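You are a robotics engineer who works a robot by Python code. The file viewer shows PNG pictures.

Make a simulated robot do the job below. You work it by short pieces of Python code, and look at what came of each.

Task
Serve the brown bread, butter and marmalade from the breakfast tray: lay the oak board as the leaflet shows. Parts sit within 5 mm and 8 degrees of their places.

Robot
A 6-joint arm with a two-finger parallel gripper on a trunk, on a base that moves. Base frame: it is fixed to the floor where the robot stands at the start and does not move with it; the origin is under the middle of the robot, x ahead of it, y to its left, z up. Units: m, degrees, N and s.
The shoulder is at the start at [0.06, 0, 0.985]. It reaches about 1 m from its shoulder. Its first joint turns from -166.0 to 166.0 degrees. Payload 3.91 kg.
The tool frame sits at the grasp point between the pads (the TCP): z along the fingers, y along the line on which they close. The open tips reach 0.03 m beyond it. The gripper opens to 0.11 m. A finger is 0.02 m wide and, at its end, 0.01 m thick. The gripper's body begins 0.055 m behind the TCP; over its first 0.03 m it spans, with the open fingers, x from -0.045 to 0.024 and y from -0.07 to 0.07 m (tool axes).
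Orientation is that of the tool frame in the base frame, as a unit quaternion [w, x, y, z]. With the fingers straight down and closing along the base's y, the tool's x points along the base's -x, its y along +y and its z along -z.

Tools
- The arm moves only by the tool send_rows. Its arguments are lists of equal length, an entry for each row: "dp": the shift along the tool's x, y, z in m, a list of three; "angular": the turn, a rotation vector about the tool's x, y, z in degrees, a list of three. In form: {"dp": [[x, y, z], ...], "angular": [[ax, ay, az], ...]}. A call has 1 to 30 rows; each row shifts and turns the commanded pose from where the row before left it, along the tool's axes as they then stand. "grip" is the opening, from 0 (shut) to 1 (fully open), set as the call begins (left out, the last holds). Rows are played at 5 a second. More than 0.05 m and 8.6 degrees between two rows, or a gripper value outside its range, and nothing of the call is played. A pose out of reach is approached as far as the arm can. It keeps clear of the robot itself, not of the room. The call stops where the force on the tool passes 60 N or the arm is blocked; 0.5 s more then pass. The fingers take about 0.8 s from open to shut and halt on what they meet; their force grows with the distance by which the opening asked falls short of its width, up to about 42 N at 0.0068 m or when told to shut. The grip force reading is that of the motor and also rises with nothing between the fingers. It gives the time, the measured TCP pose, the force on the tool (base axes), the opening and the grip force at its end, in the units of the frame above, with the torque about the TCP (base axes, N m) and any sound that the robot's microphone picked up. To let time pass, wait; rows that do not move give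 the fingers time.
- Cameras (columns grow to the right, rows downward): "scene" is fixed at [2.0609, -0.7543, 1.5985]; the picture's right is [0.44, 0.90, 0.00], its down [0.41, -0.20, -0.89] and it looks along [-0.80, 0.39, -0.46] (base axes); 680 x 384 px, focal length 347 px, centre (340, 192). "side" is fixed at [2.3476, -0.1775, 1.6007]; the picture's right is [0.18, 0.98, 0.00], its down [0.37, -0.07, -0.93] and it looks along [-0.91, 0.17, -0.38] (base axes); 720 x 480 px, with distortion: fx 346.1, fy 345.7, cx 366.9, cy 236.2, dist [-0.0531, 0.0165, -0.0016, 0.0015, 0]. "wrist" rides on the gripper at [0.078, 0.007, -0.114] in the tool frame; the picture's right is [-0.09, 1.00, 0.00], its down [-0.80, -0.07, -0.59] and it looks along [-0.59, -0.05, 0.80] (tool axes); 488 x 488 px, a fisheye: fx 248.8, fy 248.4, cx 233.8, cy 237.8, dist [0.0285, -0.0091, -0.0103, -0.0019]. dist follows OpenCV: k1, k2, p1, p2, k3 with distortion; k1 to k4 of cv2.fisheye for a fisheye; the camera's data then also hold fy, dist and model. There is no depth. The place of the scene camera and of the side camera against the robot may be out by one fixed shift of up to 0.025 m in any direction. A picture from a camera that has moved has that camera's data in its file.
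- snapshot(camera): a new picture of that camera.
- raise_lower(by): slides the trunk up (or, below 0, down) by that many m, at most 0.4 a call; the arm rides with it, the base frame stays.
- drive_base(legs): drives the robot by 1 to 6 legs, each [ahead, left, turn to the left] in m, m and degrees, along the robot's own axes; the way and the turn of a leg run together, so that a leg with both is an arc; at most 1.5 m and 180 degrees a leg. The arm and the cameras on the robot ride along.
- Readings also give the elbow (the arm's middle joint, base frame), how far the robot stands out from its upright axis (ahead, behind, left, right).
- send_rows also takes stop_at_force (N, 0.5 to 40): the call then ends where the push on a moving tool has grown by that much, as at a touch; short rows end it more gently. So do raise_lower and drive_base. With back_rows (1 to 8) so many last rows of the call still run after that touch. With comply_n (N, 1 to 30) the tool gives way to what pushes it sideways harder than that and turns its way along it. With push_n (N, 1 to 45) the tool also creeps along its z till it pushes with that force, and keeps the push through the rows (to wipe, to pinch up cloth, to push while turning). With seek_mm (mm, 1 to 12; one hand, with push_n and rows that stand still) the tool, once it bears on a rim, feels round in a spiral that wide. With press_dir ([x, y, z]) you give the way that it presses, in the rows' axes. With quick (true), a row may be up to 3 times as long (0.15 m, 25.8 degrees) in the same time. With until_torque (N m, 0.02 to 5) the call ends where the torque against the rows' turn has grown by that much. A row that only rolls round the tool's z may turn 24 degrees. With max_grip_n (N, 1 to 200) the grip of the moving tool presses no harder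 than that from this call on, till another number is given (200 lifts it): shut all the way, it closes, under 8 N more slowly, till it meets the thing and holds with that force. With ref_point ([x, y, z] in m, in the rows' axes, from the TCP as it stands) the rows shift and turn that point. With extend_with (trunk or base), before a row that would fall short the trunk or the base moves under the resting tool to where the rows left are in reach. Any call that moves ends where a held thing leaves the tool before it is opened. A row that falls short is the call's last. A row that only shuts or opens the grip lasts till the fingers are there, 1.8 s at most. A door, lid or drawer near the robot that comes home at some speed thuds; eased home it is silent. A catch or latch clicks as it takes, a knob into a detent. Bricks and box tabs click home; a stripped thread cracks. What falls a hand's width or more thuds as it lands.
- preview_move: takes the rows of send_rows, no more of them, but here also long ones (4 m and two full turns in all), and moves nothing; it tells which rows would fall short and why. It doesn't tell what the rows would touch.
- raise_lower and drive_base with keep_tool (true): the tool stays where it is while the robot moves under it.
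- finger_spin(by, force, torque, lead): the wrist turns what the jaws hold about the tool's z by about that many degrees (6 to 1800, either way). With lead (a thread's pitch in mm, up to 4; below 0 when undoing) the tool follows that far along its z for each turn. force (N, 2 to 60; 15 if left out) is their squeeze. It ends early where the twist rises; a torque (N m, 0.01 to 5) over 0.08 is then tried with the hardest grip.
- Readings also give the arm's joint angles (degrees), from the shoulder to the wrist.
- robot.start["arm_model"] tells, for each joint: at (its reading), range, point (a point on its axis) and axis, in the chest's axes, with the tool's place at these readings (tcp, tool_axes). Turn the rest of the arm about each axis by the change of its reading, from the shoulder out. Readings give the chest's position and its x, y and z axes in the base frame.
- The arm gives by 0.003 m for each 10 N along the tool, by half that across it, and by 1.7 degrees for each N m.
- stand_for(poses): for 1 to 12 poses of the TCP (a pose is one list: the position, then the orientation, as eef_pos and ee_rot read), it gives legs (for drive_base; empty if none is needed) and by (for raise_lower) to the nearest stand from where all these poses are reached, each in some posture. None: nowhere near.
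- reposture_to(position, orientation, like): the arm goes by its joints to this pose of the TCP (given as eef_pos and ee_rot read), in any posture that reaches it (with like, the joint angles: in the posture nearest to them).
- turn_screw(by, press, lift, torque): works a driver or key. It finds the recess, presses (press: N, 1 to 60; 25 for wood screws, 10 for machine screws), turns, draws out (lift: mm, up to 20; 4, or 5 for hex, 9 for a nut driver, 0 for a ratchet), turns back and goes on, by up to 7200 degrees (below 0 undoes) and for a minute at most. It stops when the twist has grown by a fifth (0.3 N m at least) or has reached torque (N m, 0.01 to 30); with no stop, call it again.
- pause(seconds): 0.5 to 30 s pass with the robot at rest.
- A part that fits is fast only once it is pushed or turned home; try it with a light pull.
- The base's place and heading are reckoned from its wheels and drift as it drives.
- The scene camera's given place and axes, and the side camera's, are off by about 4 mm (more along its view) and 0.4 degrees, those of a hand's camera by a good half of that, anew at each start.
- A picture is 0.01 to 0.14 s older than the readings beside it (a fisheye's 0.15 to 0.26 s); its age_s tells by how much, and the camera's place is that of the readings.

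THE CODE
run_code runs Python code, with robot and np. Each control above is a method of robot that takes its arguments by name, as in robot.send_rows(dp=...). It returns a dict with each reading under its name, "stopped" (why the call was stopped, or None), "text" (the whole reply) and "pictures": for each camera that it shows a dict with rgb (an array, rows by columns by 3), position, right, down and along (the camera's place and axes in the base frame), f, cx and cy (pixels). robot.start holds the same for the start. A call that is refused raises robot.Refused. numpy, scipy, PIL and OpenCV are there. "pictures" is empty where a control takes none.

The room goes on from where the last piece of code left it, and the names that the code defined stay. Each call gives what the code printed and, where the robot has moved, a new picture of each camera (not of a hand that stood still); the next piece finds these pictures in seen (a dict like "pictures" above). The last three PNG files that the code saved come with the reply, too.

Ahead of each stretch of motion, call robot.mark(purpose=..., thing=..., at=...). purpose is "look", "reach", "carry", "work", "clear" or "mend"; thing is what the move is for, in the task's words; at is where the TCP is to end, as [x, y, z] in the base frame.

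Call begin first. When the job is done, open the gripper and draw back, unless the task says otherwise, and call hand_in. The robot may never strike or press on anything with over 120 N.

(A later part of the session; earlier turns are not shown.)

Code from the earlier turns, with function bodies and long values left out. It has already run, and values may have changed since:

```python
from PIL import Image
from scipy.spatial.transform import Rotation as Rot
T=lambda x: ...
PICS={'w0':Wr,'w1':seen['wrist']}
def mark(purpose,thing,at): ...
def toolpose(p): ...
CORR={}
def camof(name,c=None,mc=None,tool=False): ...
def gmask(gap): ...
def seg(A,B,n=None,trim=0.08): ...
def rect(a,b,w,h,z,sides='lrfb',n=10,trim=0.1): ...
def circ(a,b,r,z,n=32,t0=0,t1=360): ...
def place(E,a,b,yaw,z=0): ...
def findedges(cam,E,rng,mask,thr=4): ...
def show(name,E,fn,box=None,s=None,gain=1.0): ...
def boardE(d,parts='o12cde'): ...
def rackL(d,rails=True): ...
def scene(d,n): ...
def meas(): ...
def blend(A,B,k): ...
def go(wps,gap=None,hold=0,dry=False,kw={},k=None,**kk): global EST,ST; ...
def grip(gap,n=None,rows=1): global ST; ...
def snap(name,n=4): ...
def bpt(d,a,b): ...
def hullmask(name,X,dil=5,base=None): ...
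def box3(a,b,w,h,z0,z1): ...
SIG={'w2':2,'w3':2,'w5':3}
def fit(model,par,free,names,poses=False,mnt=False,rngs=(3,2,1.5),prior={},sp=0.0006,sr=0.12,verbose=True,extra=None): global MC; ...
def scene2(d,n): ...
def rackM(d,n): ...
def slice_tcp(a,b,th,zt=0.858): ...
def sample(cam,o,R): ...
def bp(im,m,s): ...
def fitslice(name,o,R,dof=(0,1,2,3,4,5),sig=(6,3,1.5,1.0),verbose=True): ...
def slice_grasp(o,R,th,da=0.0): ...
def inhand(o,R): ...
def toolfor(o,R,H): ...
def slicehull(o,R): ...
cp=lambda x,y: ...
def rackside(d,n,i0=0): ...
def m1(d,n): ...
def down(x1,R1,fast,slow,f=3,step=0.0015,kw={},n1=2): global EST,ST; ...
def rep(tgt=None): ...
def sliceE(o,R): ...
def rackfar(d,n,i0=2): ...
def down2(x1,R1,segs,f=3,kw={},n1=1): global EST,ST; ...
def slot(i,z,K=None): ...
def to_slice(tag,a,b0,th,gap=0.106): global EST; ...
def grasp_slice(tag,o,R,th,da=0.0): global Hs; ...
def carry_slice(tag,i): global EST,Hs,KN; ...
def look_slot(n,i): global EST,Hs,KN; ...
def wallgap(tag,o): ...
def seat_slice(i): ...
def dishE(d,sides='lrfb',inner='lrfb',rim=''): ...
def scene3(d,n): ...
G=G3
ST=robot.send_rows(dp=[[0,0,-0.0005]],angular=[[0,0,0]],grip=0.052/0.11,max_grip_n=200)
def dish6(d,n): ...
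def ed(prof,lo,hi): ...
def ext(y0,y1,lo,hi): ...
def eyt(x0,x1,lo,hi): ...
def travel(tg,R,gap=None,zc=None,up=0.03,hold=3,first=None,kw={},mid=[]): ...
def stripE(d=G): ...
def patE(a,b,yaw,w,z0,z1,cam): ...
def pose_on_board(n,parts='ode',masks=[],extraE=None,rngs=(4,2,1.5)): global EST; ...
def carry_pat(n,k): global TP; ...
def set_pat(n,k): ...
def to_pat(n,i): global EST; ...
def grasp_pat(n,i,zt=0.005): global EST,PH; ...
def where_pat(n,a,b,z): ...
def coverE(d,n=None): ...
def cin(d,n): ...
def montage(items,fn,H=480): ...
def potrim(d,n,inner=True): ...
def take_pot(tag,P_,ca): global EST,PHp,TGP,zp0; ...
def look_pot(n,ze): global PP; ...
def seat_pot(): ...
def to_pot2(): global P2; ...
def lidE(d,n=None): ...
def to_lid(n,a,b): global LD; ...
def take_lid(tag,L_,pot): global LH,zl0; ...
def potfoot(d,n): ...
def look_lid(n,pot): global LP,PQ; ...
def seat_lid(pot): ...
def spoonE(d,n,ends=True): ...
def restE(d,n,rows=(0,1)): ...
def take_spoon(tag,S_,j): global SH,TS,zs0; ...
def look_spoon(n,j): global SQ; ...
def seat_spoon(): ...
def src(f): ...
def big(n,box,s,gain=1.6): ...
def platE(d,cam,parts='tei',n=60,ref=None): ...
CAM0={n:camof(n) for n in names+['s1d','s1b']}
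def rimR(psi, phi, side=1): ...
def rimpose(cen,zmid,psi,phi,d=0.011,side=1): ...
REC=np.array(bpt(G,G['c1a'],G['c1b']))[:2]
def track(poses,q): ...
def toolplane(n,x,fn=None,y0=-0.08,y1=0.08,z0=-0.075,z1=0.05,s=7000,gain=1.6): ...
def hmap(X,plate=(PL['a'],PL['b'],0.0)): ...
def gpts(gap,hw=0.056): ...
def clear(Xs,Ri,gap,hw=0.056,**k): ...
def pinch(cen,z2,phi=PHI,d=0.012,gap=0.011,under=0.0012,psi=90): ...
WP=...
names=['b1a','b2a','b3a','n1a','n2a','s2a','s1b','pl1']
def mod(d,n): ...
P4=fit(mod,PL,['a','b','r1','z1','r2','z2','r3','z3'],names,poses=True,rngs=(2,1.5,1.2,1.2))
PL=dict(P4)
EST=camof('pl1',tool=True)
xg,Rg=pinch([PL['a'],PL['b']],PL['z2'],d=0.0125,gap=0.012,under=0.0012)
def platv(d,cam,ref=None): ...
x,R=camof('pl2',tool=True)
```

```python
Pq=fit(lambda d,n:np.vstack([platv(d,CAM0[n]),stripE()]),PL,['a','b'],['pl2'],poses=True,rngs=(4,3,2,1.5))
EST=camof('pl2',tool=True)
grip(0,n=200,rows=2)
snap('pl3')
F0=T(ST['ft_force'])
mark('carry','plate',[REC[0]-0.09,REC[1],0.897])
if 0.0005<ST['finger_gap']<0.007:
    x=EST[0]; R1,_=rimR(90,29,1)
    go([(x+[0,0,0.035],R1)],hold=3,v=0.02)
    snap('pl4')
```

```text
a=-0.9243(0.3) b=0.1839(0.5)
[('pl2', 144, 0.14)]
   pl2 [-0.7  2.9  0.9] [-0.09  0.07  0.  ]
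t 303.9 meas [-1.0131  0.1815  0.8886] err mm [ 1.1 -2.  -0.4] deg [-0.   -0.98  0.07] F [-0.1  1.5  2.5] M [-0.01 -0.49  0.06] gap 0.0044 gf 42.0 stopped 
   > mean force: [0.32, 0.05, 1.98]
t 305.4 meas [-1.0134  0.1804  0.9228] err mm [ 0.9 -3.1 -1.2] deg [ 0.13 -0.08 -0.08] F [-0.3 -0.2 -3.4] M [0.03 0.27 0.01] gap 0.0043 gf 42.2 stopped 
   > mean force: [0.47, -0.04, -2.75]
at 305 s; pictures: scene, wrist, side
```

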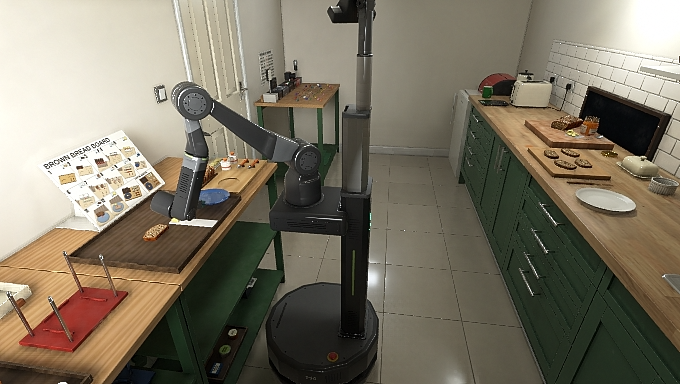

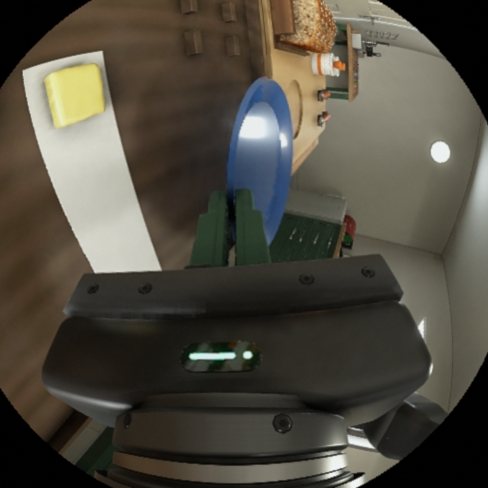

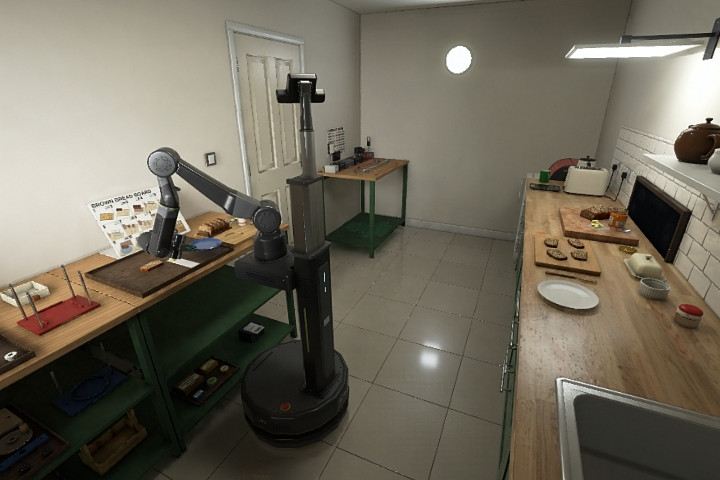

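```python
def plate_edges(o,R,cam,ref=None):
    """o: centre of the foot's underside (plate as on tray: z=0.858), R: plate axes"""
    o0,R0_=ref or (o,R)
    cp=R0_.T@(T(cam['position'])-o0); n=96; Z0=0.858
    E0=circ(0,0,0.076,PL['z1']-0.002-Z0,n=n); u=E0[:,:2]/0.076; N=np.c_[u*0.85,np.full(n,0.53)]
    v=cp-E0[:,:3]; v/=np.linalg.norm(v,axis=1)[:,None]; f=(N*v).sum(1)
    Et=circ(0,0,PL['r1'],PL['z1']-Z0,n=n); Ee=circ(0,0,PL['r2'],PL['z2']-Z0,n=n); Ei=circ(0,0,PL['r3'],PL['z3']-Z0,n=n)
    Ni=np.c_[-u*0.485,np.full(n,0.875)]; vi=cp-Ei[:,:3]; vi/=np.linalg.norm(vi,axis=1)[:,None]; fi=(Ni*vi).sum(1)
    E=np.vstack([Et[(f<0)|(f>0.45)],Ee[f>0.45],Ei[fi>0.15]])
    return np.c_[o+E[:,:3]@R.T,E[:,3:]@R.T]
def fitplate(n,o,R,rngs=(6,4,3,2,1.5),fn='a.png'):
    cam=camof(n)
    for r in rngs:
        ref=(o,R)
        un=lambda d:(ref[0]+[d['x'],d['y'],d['z']],Rot.from_rotvec([d['rx']*10,d['ry']*10,0]).as_matrix()@ref[1])
        d=fit(lambda d,m:plate_edges(*un(d),cam,ref),dict(x=0.,y=0.,z=0.,rx=0.,ry=0.),['x','y','z','rx','ry'],[n],rngs=(r,),verbose=(r==rngs[-1]))
        o,R=un(d)
    print('plate foot centre',o,'tilt deg (about a,b)',Rot.from_matrix(R).as_rotvec(degrees=True).round(2))
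    if fn: show(n,plate_edges(o,R,cam),fn,box=(190,50,340,270),gain=1.5)
    return o,R
x2,R2=camof('pl2',tool=True); x4,R4=camof('pl4',tool=True)
o0=np.array([PL['a'],PL['b'],0.858]); e0=np.array([PL['a']-0.070,PL['b'],0.8735])
ec=x4+R4@np.array([0.0009,0,0.024])
best=None
for t in (-2,0,2,4):
    Rp=Rot.from_euler('y',t,degrees=True).as_matrix()
    o,R=fitplate('pl4',ec+Rp@(o0-e0),Rp)
```

```text
x=-0.0001(1.5) y=-0.0000(0.4) z=0.0001(0.5) rx=-0.0001(0.4) ry=0.0000(0.4)
[('pl4', 79, 0.36)]
plate foot centre [-0.9099  0.1857  0.8946] tilt deg (about a,b) [ 1.03 -3.55 -0.03]
x=0.0001(1.9) y=-0.0000(0.4) z=-0.0001(0.6) rx=-0.0001(0.5) ry=0.0000(0.4)
[('pl4', 69, 0.26)]
plate foot centre [-0.9053  0.1836  0.8906] tilt deg (about a,b) [ 0.78 -2.65  0.02]
x=-0.0001(1.6) y=0.0000(0.3) z=0.0000(0.6) rx=0.0000(0.3) ry=0.0000(0.3)
[('pl4', 109, 0.18)]
plate foot centre [-0.9219  0.1795  0.8905] tilt deg (about a,b) [0.38 3.13 0.01]
x=-0.0001(1.6) y=0.0000(0.3) z=0.0000(0.6) rx=0.0000(0.3) ry=0.0000(0.3)
[('pl4', 109, 0.19)]
plate foot centre [-0.9219  0.1795  0.8905] tilt deg (about a,b) [0.38 3.13 0.01]
at 305 s; pictures: a.png
```

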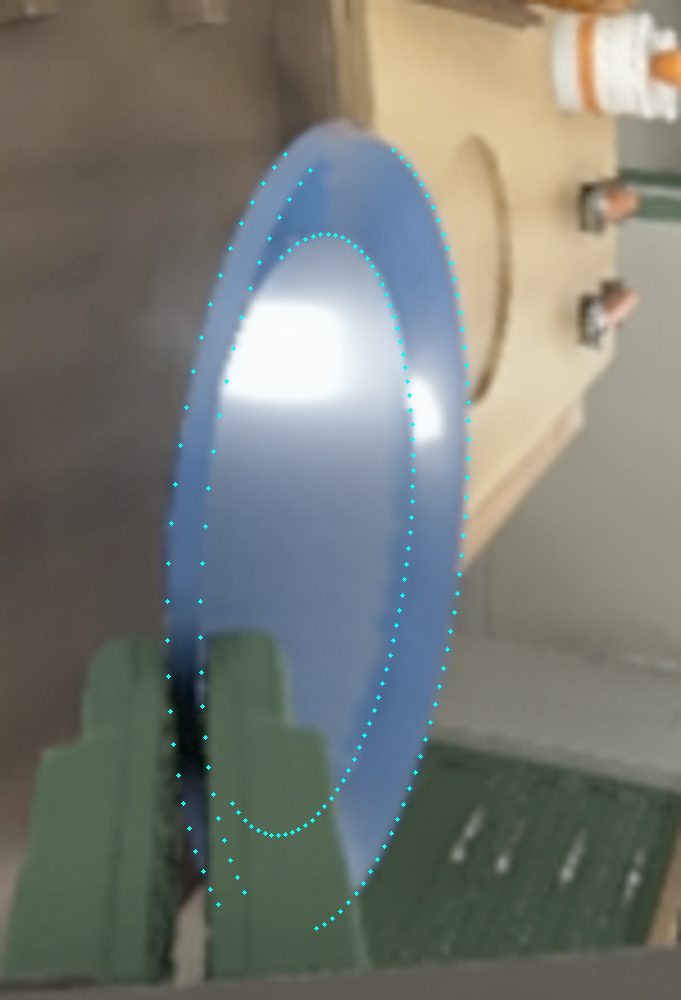

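```python
for t in (5,6,7,8,10):
    Rp=Rot.from_euler('y',t,degrees=True).as_matrix()
    o,R=fitplate('pl4',ec+Rp@(o0-e0),Rp,rngs=(4,3,2,1.5))
Image.fromarray(np.hstack([big(n,(200,60,320,265),5,1.5) for n in ('pl2','pl3','pl4')])).save('b.png')
```

```text
x=-0.0001(1.6) y=0.0000(0.3) z=0.0000(0.6) rx=0.0000(0.3) ry=0.0000(0.3)
[('pl4', 109, 0.18)]
plate foot centre [-0.9219  0.1795  0.8905] tilt deg (about a,b) [0.38 3.13 0.02]
x=-0.0001(2.6) y=0.0000(0.3) z=-0.0000(1.0) rx=0.0001(0.4) ry=0.0000(0.4)
[('pl4', 81, 0.45)]
plate foot centre [-0.9402  0.1814  0.8957] tilt deg (about a,b) [2.07 5.49 0.11]
x=-0.0010(2.4) y=0.0001(0.3) z=0.0004(0.9) rx=0.0002(0.4) ry=-0.0000(0.4)
[('pl4', 83, 0.46)]
plate foot centre [-0.9422  0.1813  0.8965] tilt deg (about a,b) [1.83 5.83 0.1 ]
x=0.0035(4.7) y=-0.0004(0.7) z=-0.0016(2.0) rx=-0.0003(0.5) ry=-0.0000(0.6)
[('pl4', 72, 0.32)]
plate foot centre [-0.9153  0.1785  0.8774] tilt deg (about a,b) [4.06 8.13 0.34]
x=0.0037(4.5) y=-0.0005(0.6) z=-0.0016(1.9) rx=-0.0003(0.5) ry=-0.0003(0.5)
[('pl4', 71, 0.32)]
plate foot centre [-0.9198  0.179   0.8792] tilt deg (about a,b) [4.19 8.43 0.42]
at 305 s; pictures: a.png, b.png
```

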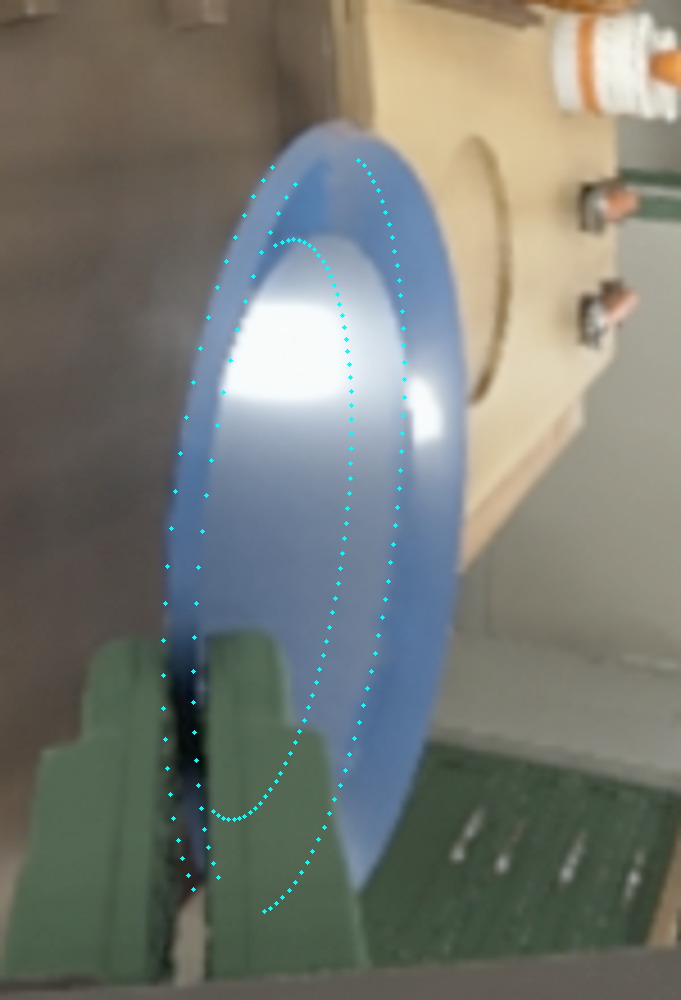

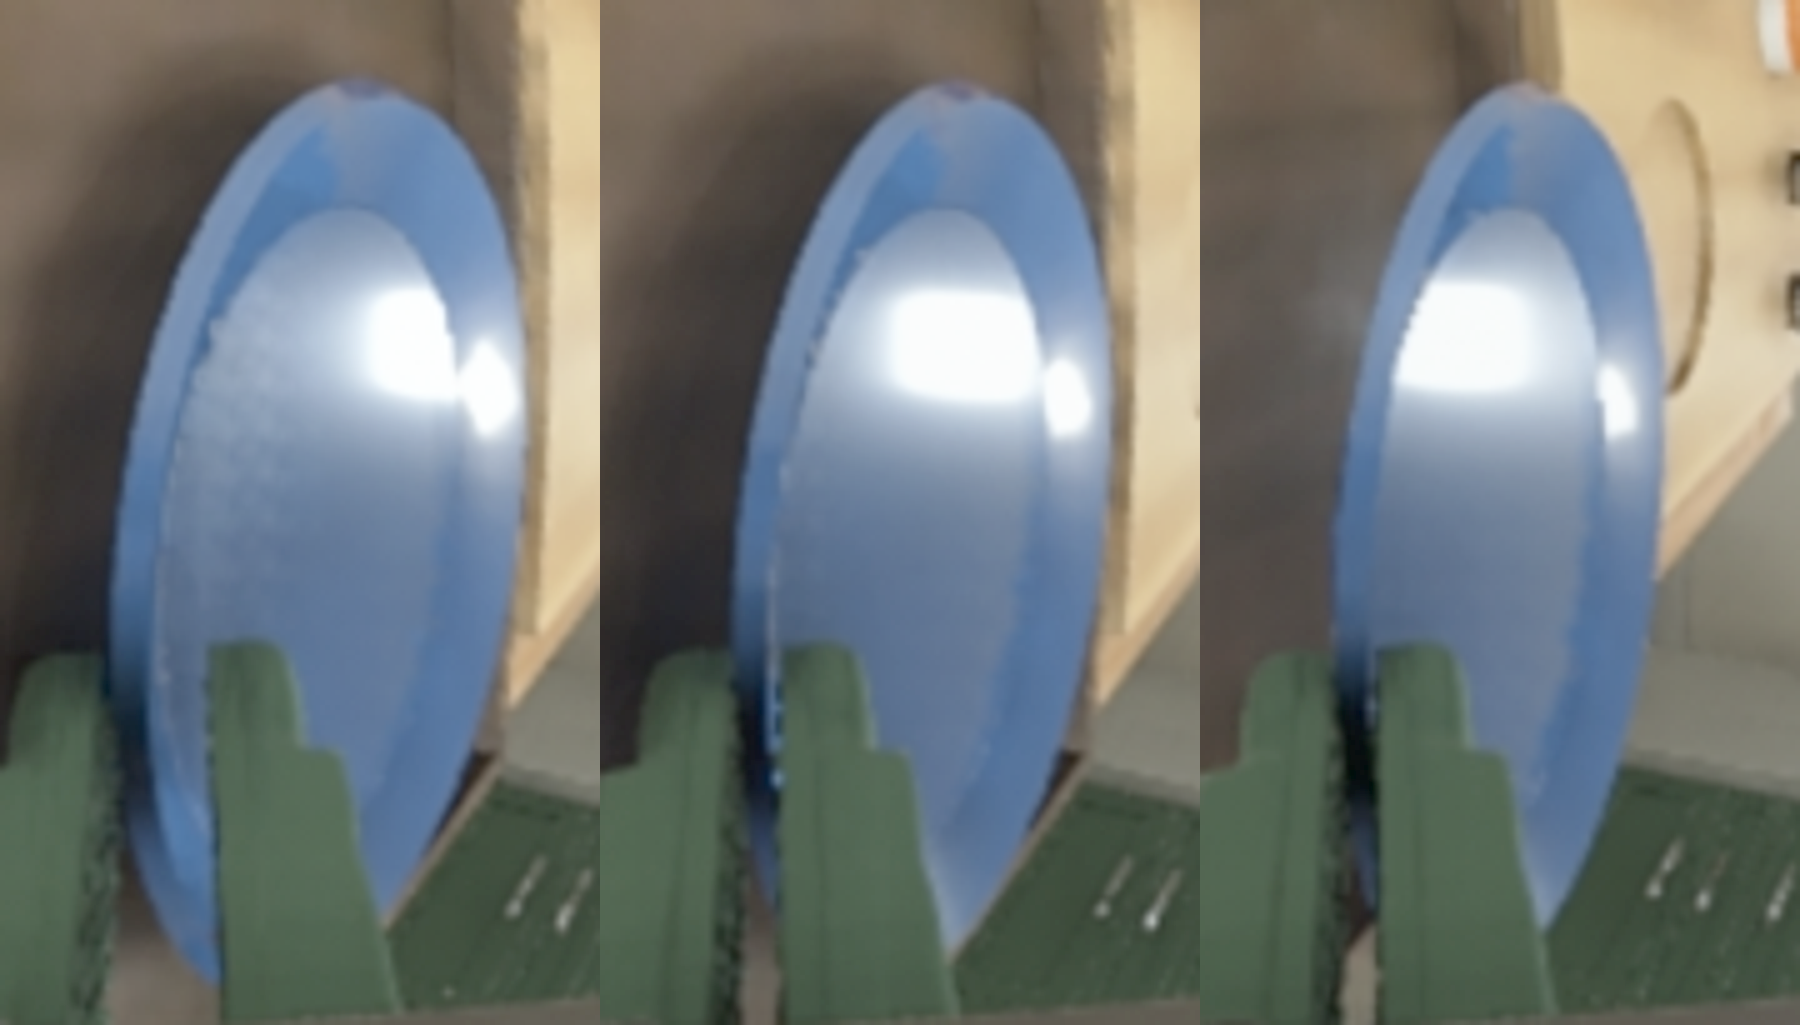

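```python
def plate_edges(o,R,cam,ref=None):
    o0,R0_=ref or (o,R)
    cp=R0_.T@(T(cam['position'])-o0); Z0=0.858
    tt=np.radians(np.r_[np.arange(0,360,4.0),np.arange(61,150,4.0),np.arange(201,300,4.0)])
    def C(r,z): return np.c_[r*np.cos(tt),r*np.sin(tt),np.full(len(tt),z-Z0),-np.sin(tt),np.cos(tt),0*tt]
    u=np.c_[np.cos(tt),np.sin(tt)]; n=len(tt)
    def face(E,nr,nz):
        v=cp-E[:,:3]; v/=np.linalg.norm(v,axis=1)[:,None]; return (np.c_[u*nr,np.full(n,nz)]*v).sum(1)
    Et=C(PL['r1'],PL['z1']); Ee=C(PL['r2'],PL['z2']); Ei=C(PL['r3'],PL['z3'])
    f=face(Et,0.75,0.66); fi=face(Ei,-0.485,0.875)
    ang=np.degrees(tt); okI=(fi>0.15)&(ang>5)&(ang<175)
    E=np.vstack([Et[(f<-0.1)|((f>0.6)&(ang>110)&(ang<165))],Ee[f>0.12],Ei[okI]])
    return np.c_[o+E[:,:3]@R.T,E[:,3:]@R.T]
for n,t in (('pl1',0),('pl2',0)):
    o,R=fitplate(n,o0,np.eye(3),rngs=(2,1.5,1.2),fn='b.png')
    x,Rt=camof(n,tool=True); print('  rim edge in tool',Rt.T@(o+R@np.array([-PL['r2'],0,PL['z2']-0.858])-x))
o,R=fitplate('pl4',np.array([-0.9219,0.1795,0.8905]),Rot.from_euler('y',3.1,degrees=True).as_matrix(),rngs=(3,2,1.5,1.2))
x,Rt=camof('pl4',tool=True); print('  rim edge in tool',Rt.T@(o+R@np.array([-PL['r2'],0,PL['z2']-0.858])-x), x)
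```

```text
x=-0.0000(0.5) y=0.0000(0.2) z=0.0000(0.3) rx=0.0000(0.2) ry=0.0000(0.2)
[('pl1', 166, 0.19)]
plate foot centre [-0.9242  0.1833  0.8578] tilt deg (about a,b) [-0.13 -0.07 -0.  ]
  rim edge in tool [ 0.0005 -0.0064  0.0491]
x=0.0001(0.5) y=-0.0000(0.2) z=-0.0000(0.2) rx=0.0000(0.2) ry=-0.0001(0.2)
[('pl2', 155, 0.25)]
plate foot centre [-0.924   0.1834  0.8578] tilt deg (about a,b) [-0.04 -0.09  0.  ]
  rim edge in tool [-0.0001 -0.0056  0.0182]
x=0.0000(1.5) y=-0.0000(0.2) z=-0.0000(0.5) rx=-0.0000(0.3) ry=-0.0000(0.2)
[('pl4', 139, 0.17)]
plate foot centre [-0.9231  0.1796  0.8909] tilt deg (about a,b) [0.46 3.23 0.01]
  rim edge in tool [-0.001  -0.0028  0.017 ] [-1.0134  0.1804  0.9228]
at 305 s; pictures: b.png, a.png
```

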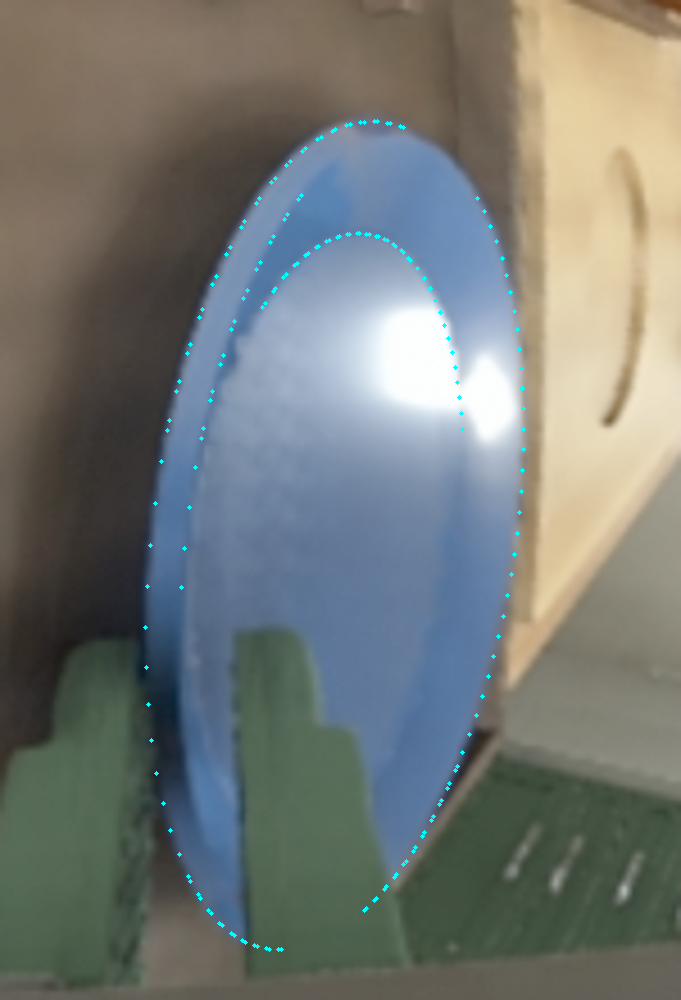

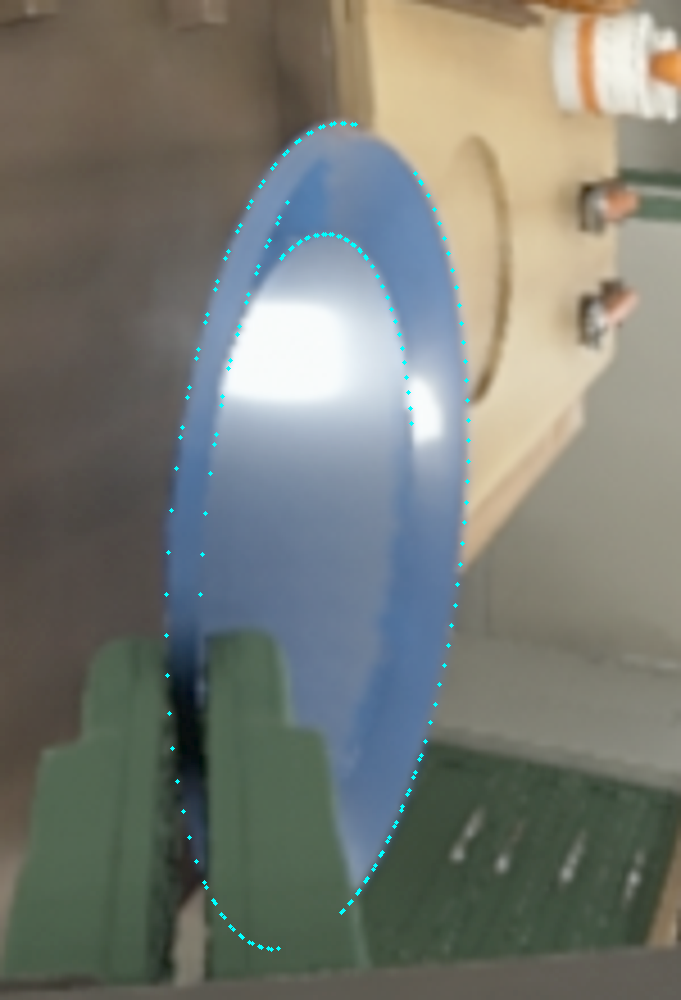

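```python
EST=camof('pl4',tool=True)
PLH=inhand(o+EST[1][:,2]*0.0004,R); print(PLH[0])
Rp=Rot.from_euler('y',1.5,degrees=True).as_matrix()
xh,Rh=toolfor(np.r_[REC,0.8697+0.010],Rp,PLH); print(xh,np.degrees(np.arcsin(-Rh[2,2])))
x=EST[0]
WP=[([xh[0]-0.03,xh[1],x[2]+0.004],Rh,0.03),(xh,Rh)]
Xs,Ri,Q=go(WP,dry=True,v=0.035); clear(Xs,Ri,0.0043,hw=0.07,plate=None)
mark('carry','plate',xh-[0,0,0.014])
go(WP,hold=3,v=0.035)
snap('pl5'); SIG['pl5']=3
show('pl5',np.vstack([boardE(G,'o12cde'),stripE()]),'a.png',box=(0,0,400,300),gain=1.3)
```

```text
[-0.0007  0.0157  0.0948]
[-0.8003  0.2058  0.9091] 27.181923250401066
rows 8 max err 0.0 max step [5. 1. 3. 5. 2. 1.] min [ -41.   59.   97.  -73.   65. -107.] max [ -12.   61.  109.  -42.   77. -101.] end [ -12.   61.  109.  -73.   65. -101.]
finger [39, 39, 40, 41, 42, 37, 32, 21, 15]
body   [29, 29, 30, 30, 30, 31, 27, 19, 13]
t 307.7 meas [-0.7988  0.2069  0.9087] err mm [ 1.5  1.1 -0.4] deg [0.12 0.02 0.2 ] F [ 0.1 -0.  -2.6] M [0.01 0.29 0.01] gap 0.0043 gf 41.8 stopped 
   > mean force: [-0.36, -0.13, -3.06]
at 308 s; pictures: scene, wrist, side, a.png
```

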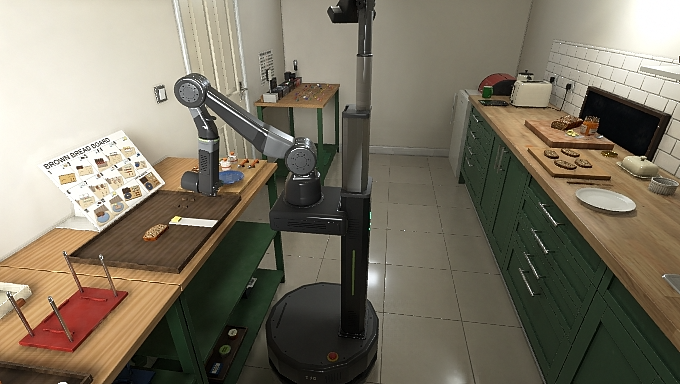

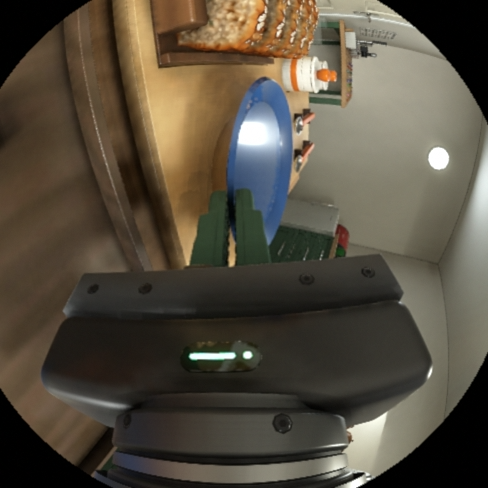

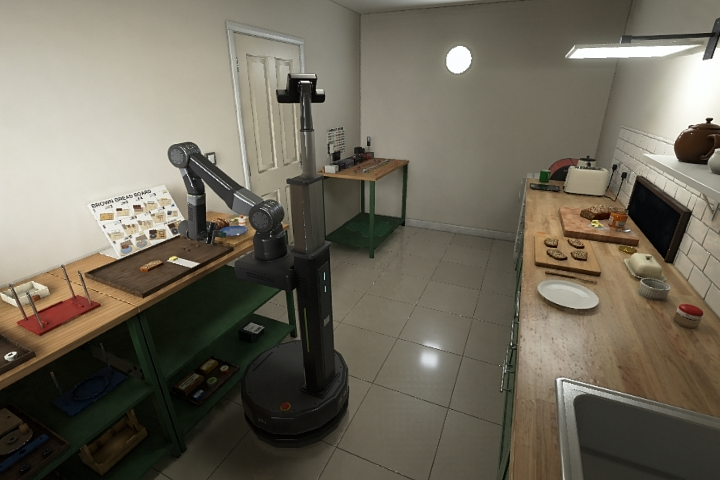

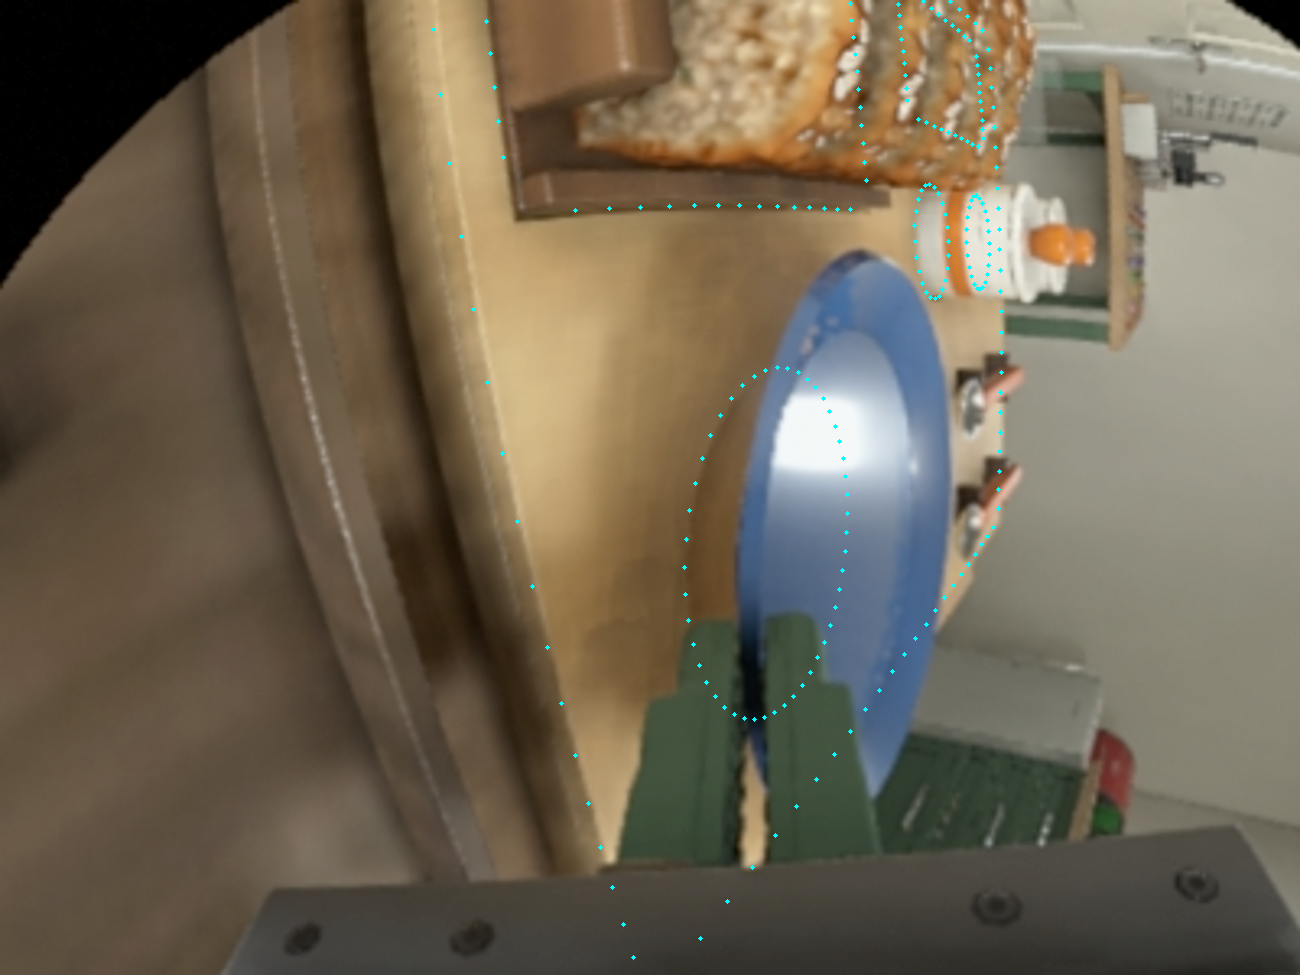

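```python
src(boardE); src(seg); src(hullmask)
def bigg(n,box,s,gain=1.0):
    im=Image.fromarray(PICS[n]['rgb']).crop(box); im=np.array(im.resize((int(im.width*s),int(im.height*s)),Image.BICUBIC)).astype(float)
    return (255*(im/255.)**(1/gain)).astype(np.uint8)
Image.fromarray(bigg('pl5',(100,20,340,270),5,1.2)).save('a.png')
oo,RR=EST[0]+EST[1]@PLH[0],EST[1]@PLH[1]
o5,R5=fitplate('pl5',oo,RR,rngs=(3,2,1.5,1.2),fn='b.png'); print(oo,inhand(o5,R5)[0],PLH[0])
```

```text
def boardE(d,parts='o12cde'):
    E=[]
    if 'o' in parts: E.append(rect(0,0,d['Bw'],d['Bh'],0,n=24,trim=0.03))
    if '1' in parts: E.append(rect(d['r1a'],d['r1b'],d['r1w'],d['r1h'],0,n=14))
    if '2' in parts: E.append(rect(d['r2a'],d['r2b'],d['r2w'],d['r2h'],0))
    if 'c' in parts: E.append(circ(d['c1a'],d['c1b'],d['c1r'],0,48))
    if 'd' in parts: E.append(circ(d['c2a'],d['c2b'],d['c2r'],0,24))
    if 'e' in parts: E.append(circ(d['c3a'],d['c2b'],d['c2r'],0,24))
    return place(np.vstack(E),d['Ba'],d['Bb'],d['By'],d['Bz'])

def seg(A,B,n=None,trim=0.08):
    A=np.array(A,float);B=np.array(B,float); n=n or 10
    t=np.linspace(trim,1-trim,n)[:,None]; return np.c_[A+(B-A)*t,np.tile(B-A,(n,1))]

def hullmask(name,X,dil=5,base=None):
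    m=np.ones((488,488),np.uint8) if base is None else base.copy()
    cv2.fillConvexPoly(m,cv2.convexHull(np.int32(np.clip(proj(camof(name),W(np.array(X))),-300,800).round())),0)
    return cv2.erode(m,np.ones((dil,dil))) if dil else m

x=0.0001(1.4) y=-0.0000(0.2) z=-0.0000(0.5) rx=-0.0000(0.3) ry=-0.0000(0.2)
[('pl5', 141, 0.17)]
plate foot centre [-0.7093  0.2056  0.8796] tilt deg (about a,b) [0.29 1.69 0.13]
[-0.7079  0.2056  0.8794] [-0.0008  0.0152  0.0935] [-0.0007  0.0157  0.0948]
at 308 s; pictures: a.png, b.png
```

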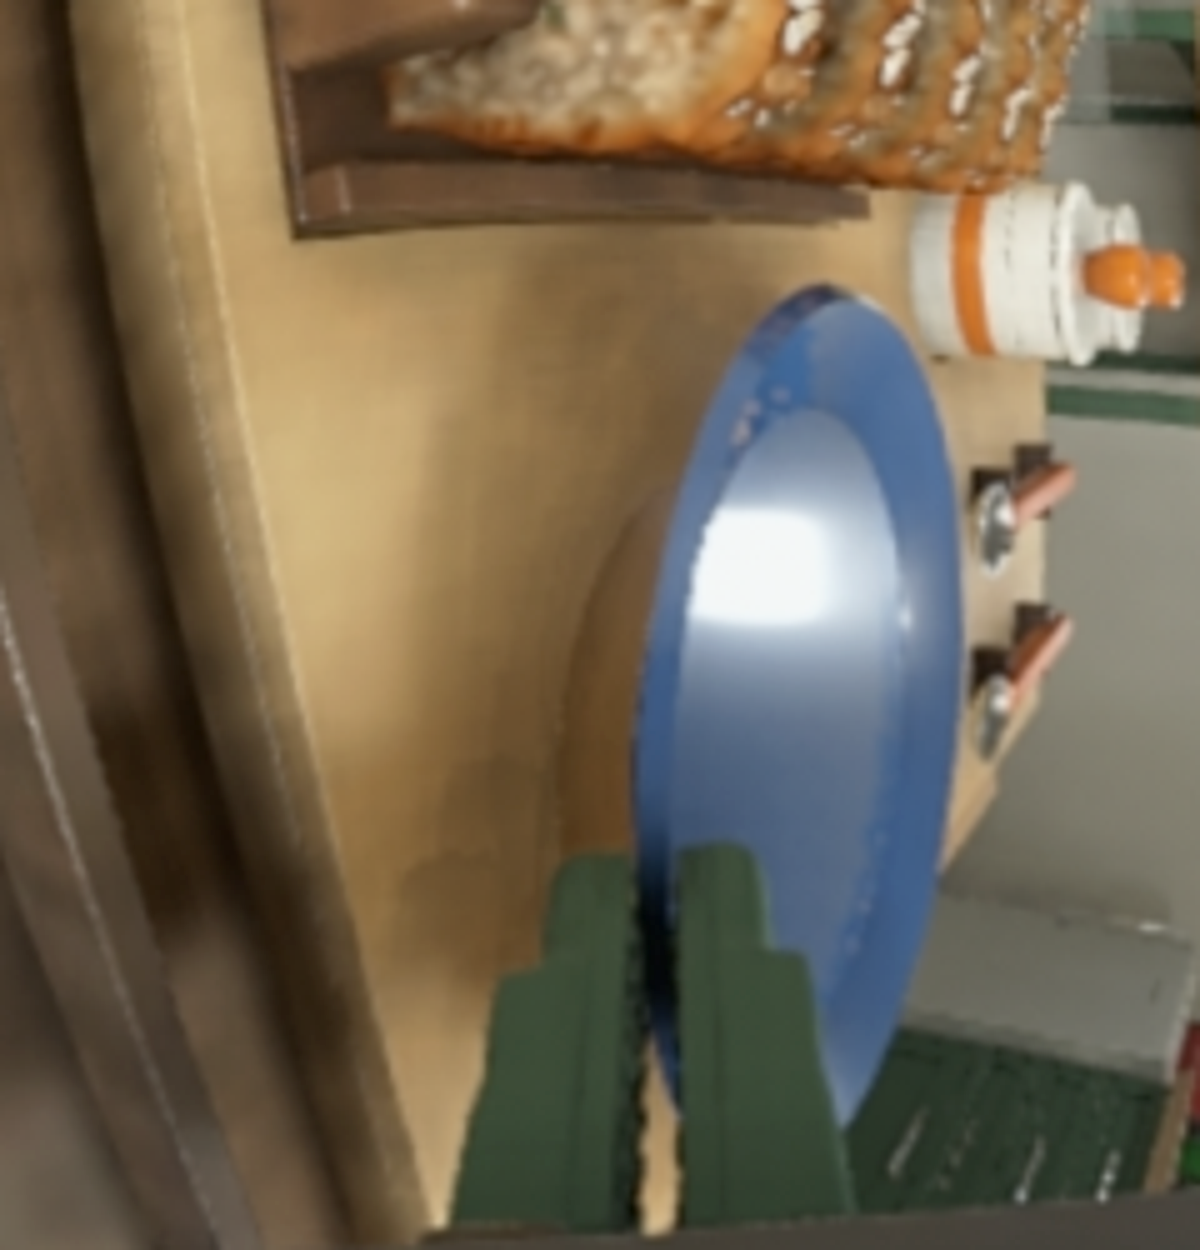

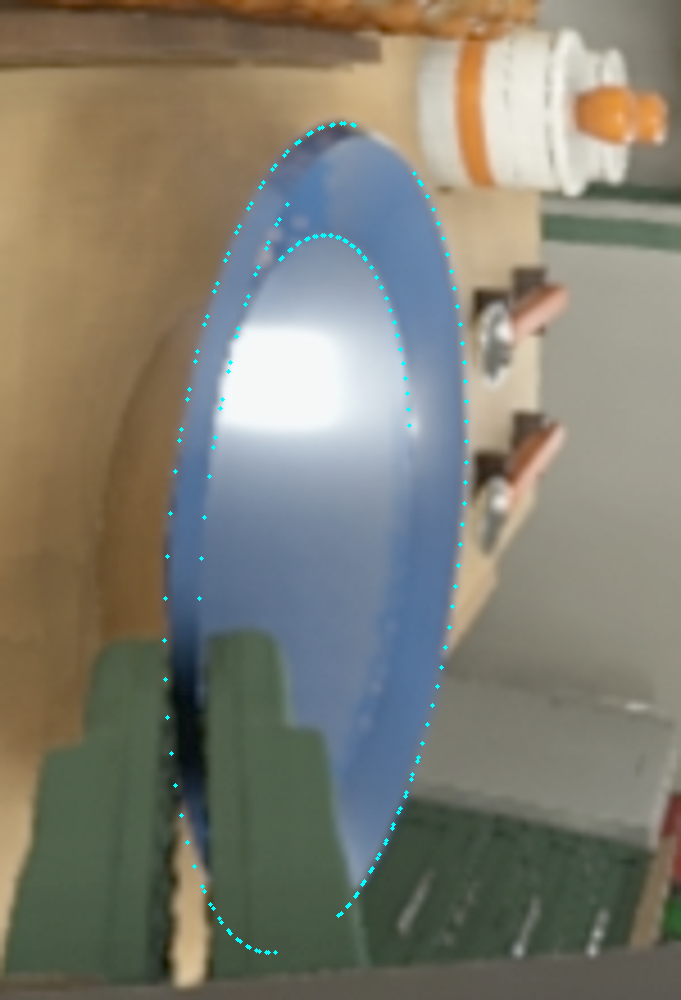

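```python
def lowE(d=G,left=None):
    x0=d['r1a']-d['r1w']/2; y0=d['r1b']-d['r1h']/2
    E=[circ(d['c1a'],d['c1b'],d['c1r'],0,16,t0=115,t1=180),seg([x0,y0,0],[x0+0.13,y0,0],14,0.03),
       seg([d['Bw']/2,-0.095,0],[d['Bw']/2,-0.075,0],4),seg([d['Bw']/2,-0.04,0],[d['Bw']/2,-0.01,0],6),
       seg([x0,y0,0],[x0,y0+0.035,0],8)]
    if left is not None: E.append(seg([-d['Bw']/2+left[0],-0.13,left[1]],[-d['Bw']/2+left[0],0.06,left[1]],24,0.03))
    return place(np.vstack(E),d['Ba'],d['Bb'],d['By'],d['Bz'])
for sg in (1.5,3):
    CORR.pop('pl5',None); SIG['pl5']=sg
    fit(lambda d,n:lowE(),G,[],['pl5'],poses=True,rngs=(3,2,1.5),sr=0.06)
    xe,Re=camof('pl5',tool=True); print(xe,'foot',xe+Re@PLH[0],'rec',REC)
show('pl5',lowE(left=(0,0)),'a.png',box=(100,20,340,270),gain=1.2)
print(meas()[0],EST[0])
```

```text
[('pl5', 47, 0.14)]
   pl5 [ 0.1  1.2 -0.4] [0.01 0.11 0.01]
[-0.7993  0.2077  0.9084] foot [-0.7079  0.2069  0.8788] rec [-0.7088  0.2048]

[('pl5', 47, 0.12)]
   pl5 [-0.   1.2 -0.2] [0.01 0.19 0.02]
[-0.7994  0.2077  0.9086] foot [-0.708   0.2069  0.8789] rec [-0.7088  0.2048]
[-0.7988  0.2069  0.9087] [-0.7994  0.2065  0.9088]
at 308 s; pictures: a.png
```

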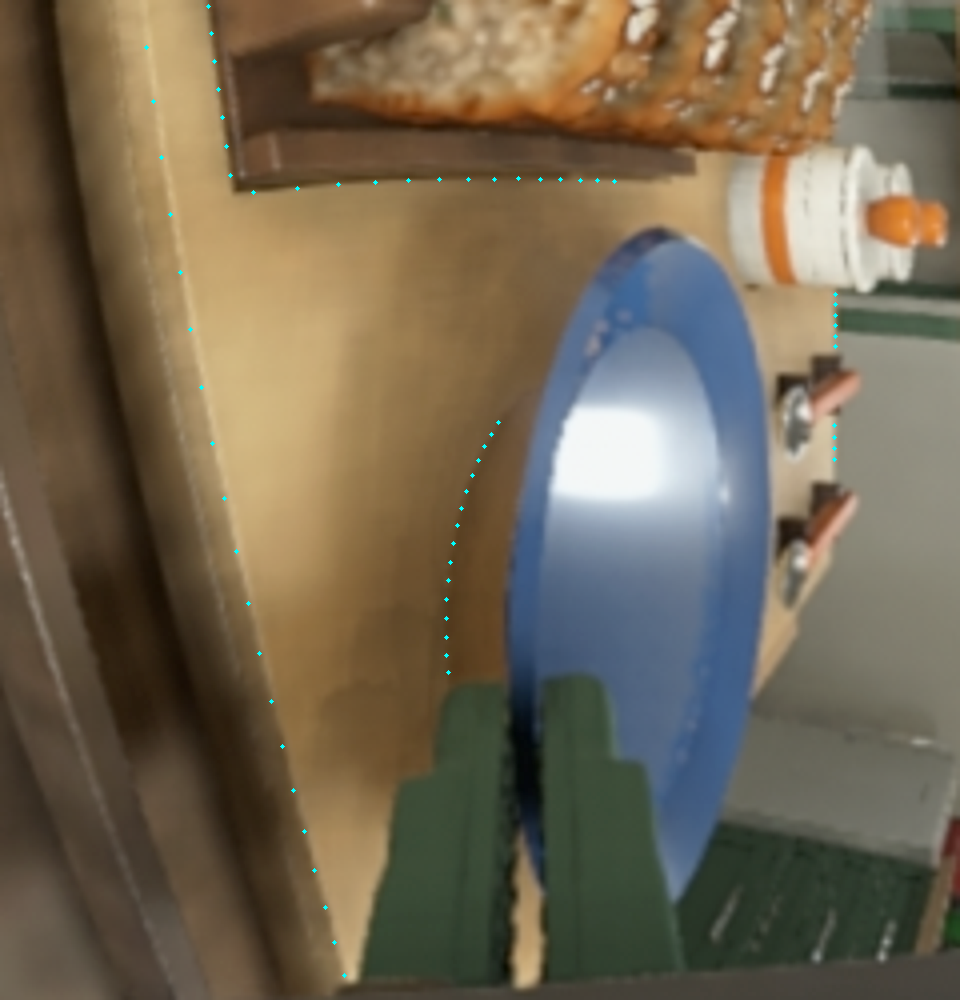

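```python
EST=camof('pl5',tool=True)
PLH=(np.array([-0.00075,0.0156,0.0945]),PLH[1])
Rp=Rot.from_euler('y',1.7,degrees=True).as_matrix()
x1,R1=toolfor(np.r_[REC+[0.0004,0.0002],0.8697+0.0035],Rp,PLH); print(x1-EST[0])
go([(x1,R1)],hold=3,k=0.0,kw=dict(stop_at_force=3))
snap('pl6'); SIG['pl6']=2
def lowE2(d=G):
    x0=d['r1a']-d['r1w']/2; y0=d['r1b']-d['r1h']/2
    E=[circ(d['c1a'],d['c1b'],d['c1r'],0,12,t0=135,t1=175),seg([x0,y0,0],[x0+0.13,y0,0],14,0.03),
       seg([d['Bw']/2,-0.04,0],[d['Bw']/2,-0.01,0],6),seg([x0,y0,0],[x0,y0+0.035,0],8)]
    return place(np.vstack(E),d['Ba'],d['Bb'],d['By'],d['Bz'])
fit(lambda d,n:lowE2(),G,[],['pl6'],poses=True,rngs=(2,1.5),sr=0.06)
xe,Re=camof('pl6',tool=True); print(xe,'foot',xe+Re@PLH[0],'rec',REC)
show('pl6',lowE(left=(0,0)),'a.png',box=(100,20,340,270),gain=1.2)
o6,R6=fitplate('pl6',xe+Re@PLH[0],Re@PLH[1],rngs=(2,1.5,1.2),fn=None)
```

```text
[-0.0001 -0.0017 -0.0058]
t 308.8 meas [-0.7991  0.2054  0.9027] err mm [ 0.4 -0.6 -0.1] deg [ 0.07 -0.27  0.2 ] F [ 0.1  0.2 -3.3] M [-0.02  0.29 -0.03] gap 0.0043 gf 41.6 stopped 
   > mean force: [0.22, 0.0, -3.28]

[('pl6', 40, 0.16)]
   pl6 [-0.4  0.8  0.2] [ 0.02 -0.11  0.04]
[-0.7999  0.2068  0.903 ] foot [-0.7087  0.2058  0.8735] rec [-0.7088  0.2048]
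x=0.0001(1.5) y=-0.0000(0.2) z=-0.0000(0.5) rx=-0.0000(0.3) ry=-0.0000(0.2)
[('pl6', 141, 0.2)]
plate foot centre [-0.7093  0.2057  0.8734] tilt deg (about a,b) [0.22 1.69 0.04]
at 309 s; pictures: scene, wrist, side, a.png
```

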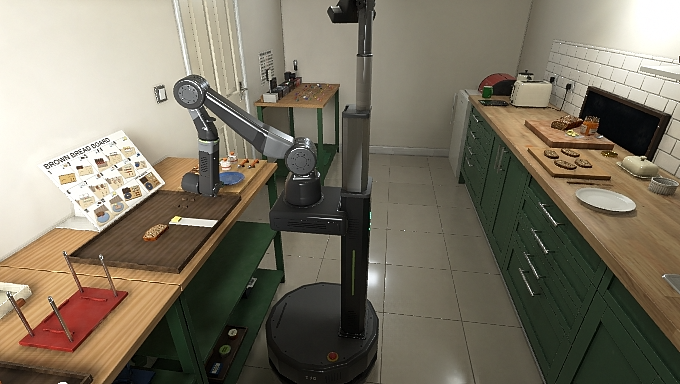

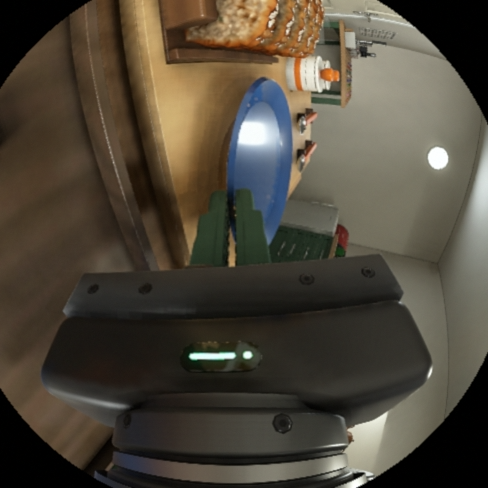

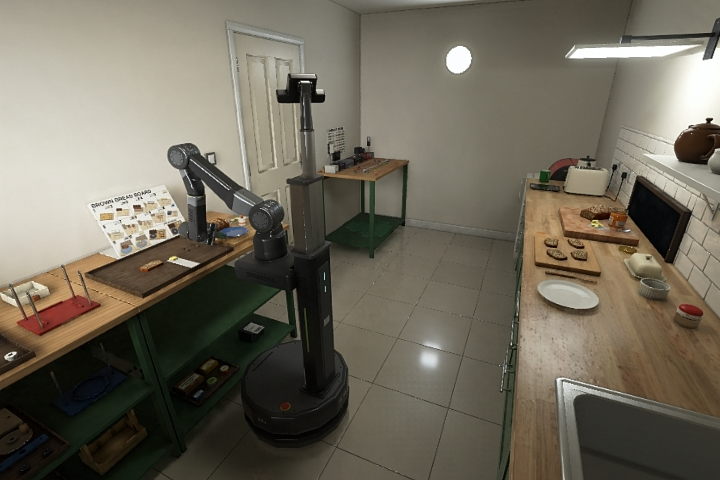

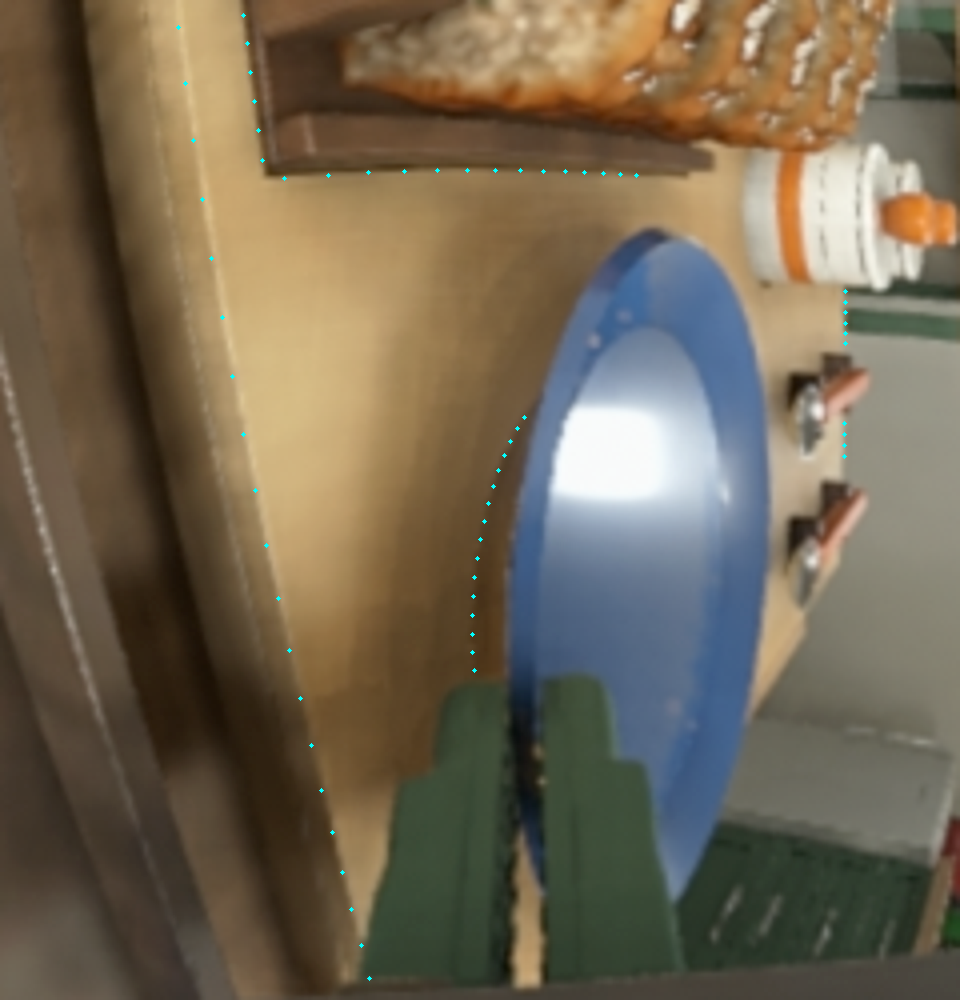

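```python
EST=camof('pl6',tool=True); z6=meas()[0][2]
x1=EST[0]+[0.0001,-0.0009,-0.0012]
down2(x1,EST[1],[(0.0068,0.0017)],f=2.0)
print('went down',z6-meas()[0][2])
snap('pl7'); SIG['pl7']=2
def lowE3(d=G):
    x0=d['r1a']-d['r1w']/2; y0=d['r1b']-d['r1h']/2
    E=[seg([x0,y0,0],[x0+0.13,y0,0],14,0.03),seg([d['Bw']/2,-0.04,0],[d['Bw']/2,-0.01,0],6),seg([x0,y0,0],[x0,y0+0.03,0],8),seg([-d['Bw']/2,-0.10,0],[-d['Bw']/2,0.05,0],16,0.03)]
    return place(np.vstack(E),d['Ba'],d['Bb'],d['By'],d['Bz'])
fit(lambda d,n:lowE3(),G,[],['pl7'],poses=True,rngs=(2,1.5),sr=0.06)
xe,Re=camof('pl7',tool=True); print(xe,'foot',xe+Re@PLH[0],'rec',REC)
o7,R7=fitplate('pl7',xe+Re@PLH[0],Re@PLH[1],rngs=(2,1.5,1.2),fn=None)
show('pl7',np.vstack([lowE3(),plate_edges(o7,R7,camof('pl7'))[::3]]),'a.png',box=(100,20,340,270),gain=1.2)
```

```text
t 310.4 meas [-0.7983  0.2041  0.8965] err mm [ 1.5 -1.9  1.5] deg [ 0.07 -0.12  0.11] F [-0.7 -0.6 -3.9] M [-0.    0.29  0.01] gap 0.0043 gf 42.3 stopped stopped in row 5: the force on the tool changed by as much as was asked; th
EST [-0.7998  0.2059  0.8967]
went down 0.0062526984922474105

[('pl7', 41, 0.09)]
   pl7 [-0.4  0.1 -0. ] [ 0.04 -0.04 -0.01]
[-0.8002  0.206   0.8967] foot [-0.709   0.2051  0.8673] rec [-0.7088  0.2048]
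x=-0.0004(1.7) y=0.0001(0.2) z=0.0001(0.5) rx=0.0000(0.3) ry=0.0001(0.3)
[('pl7', 132, 0.18)]
plate foot centre [-0.7089  0.2048  0.8669] tilt deg (about a,b) [0.21 1.66 0.04]
at 310 s; pictures: scene, wrist, side, a.png
```

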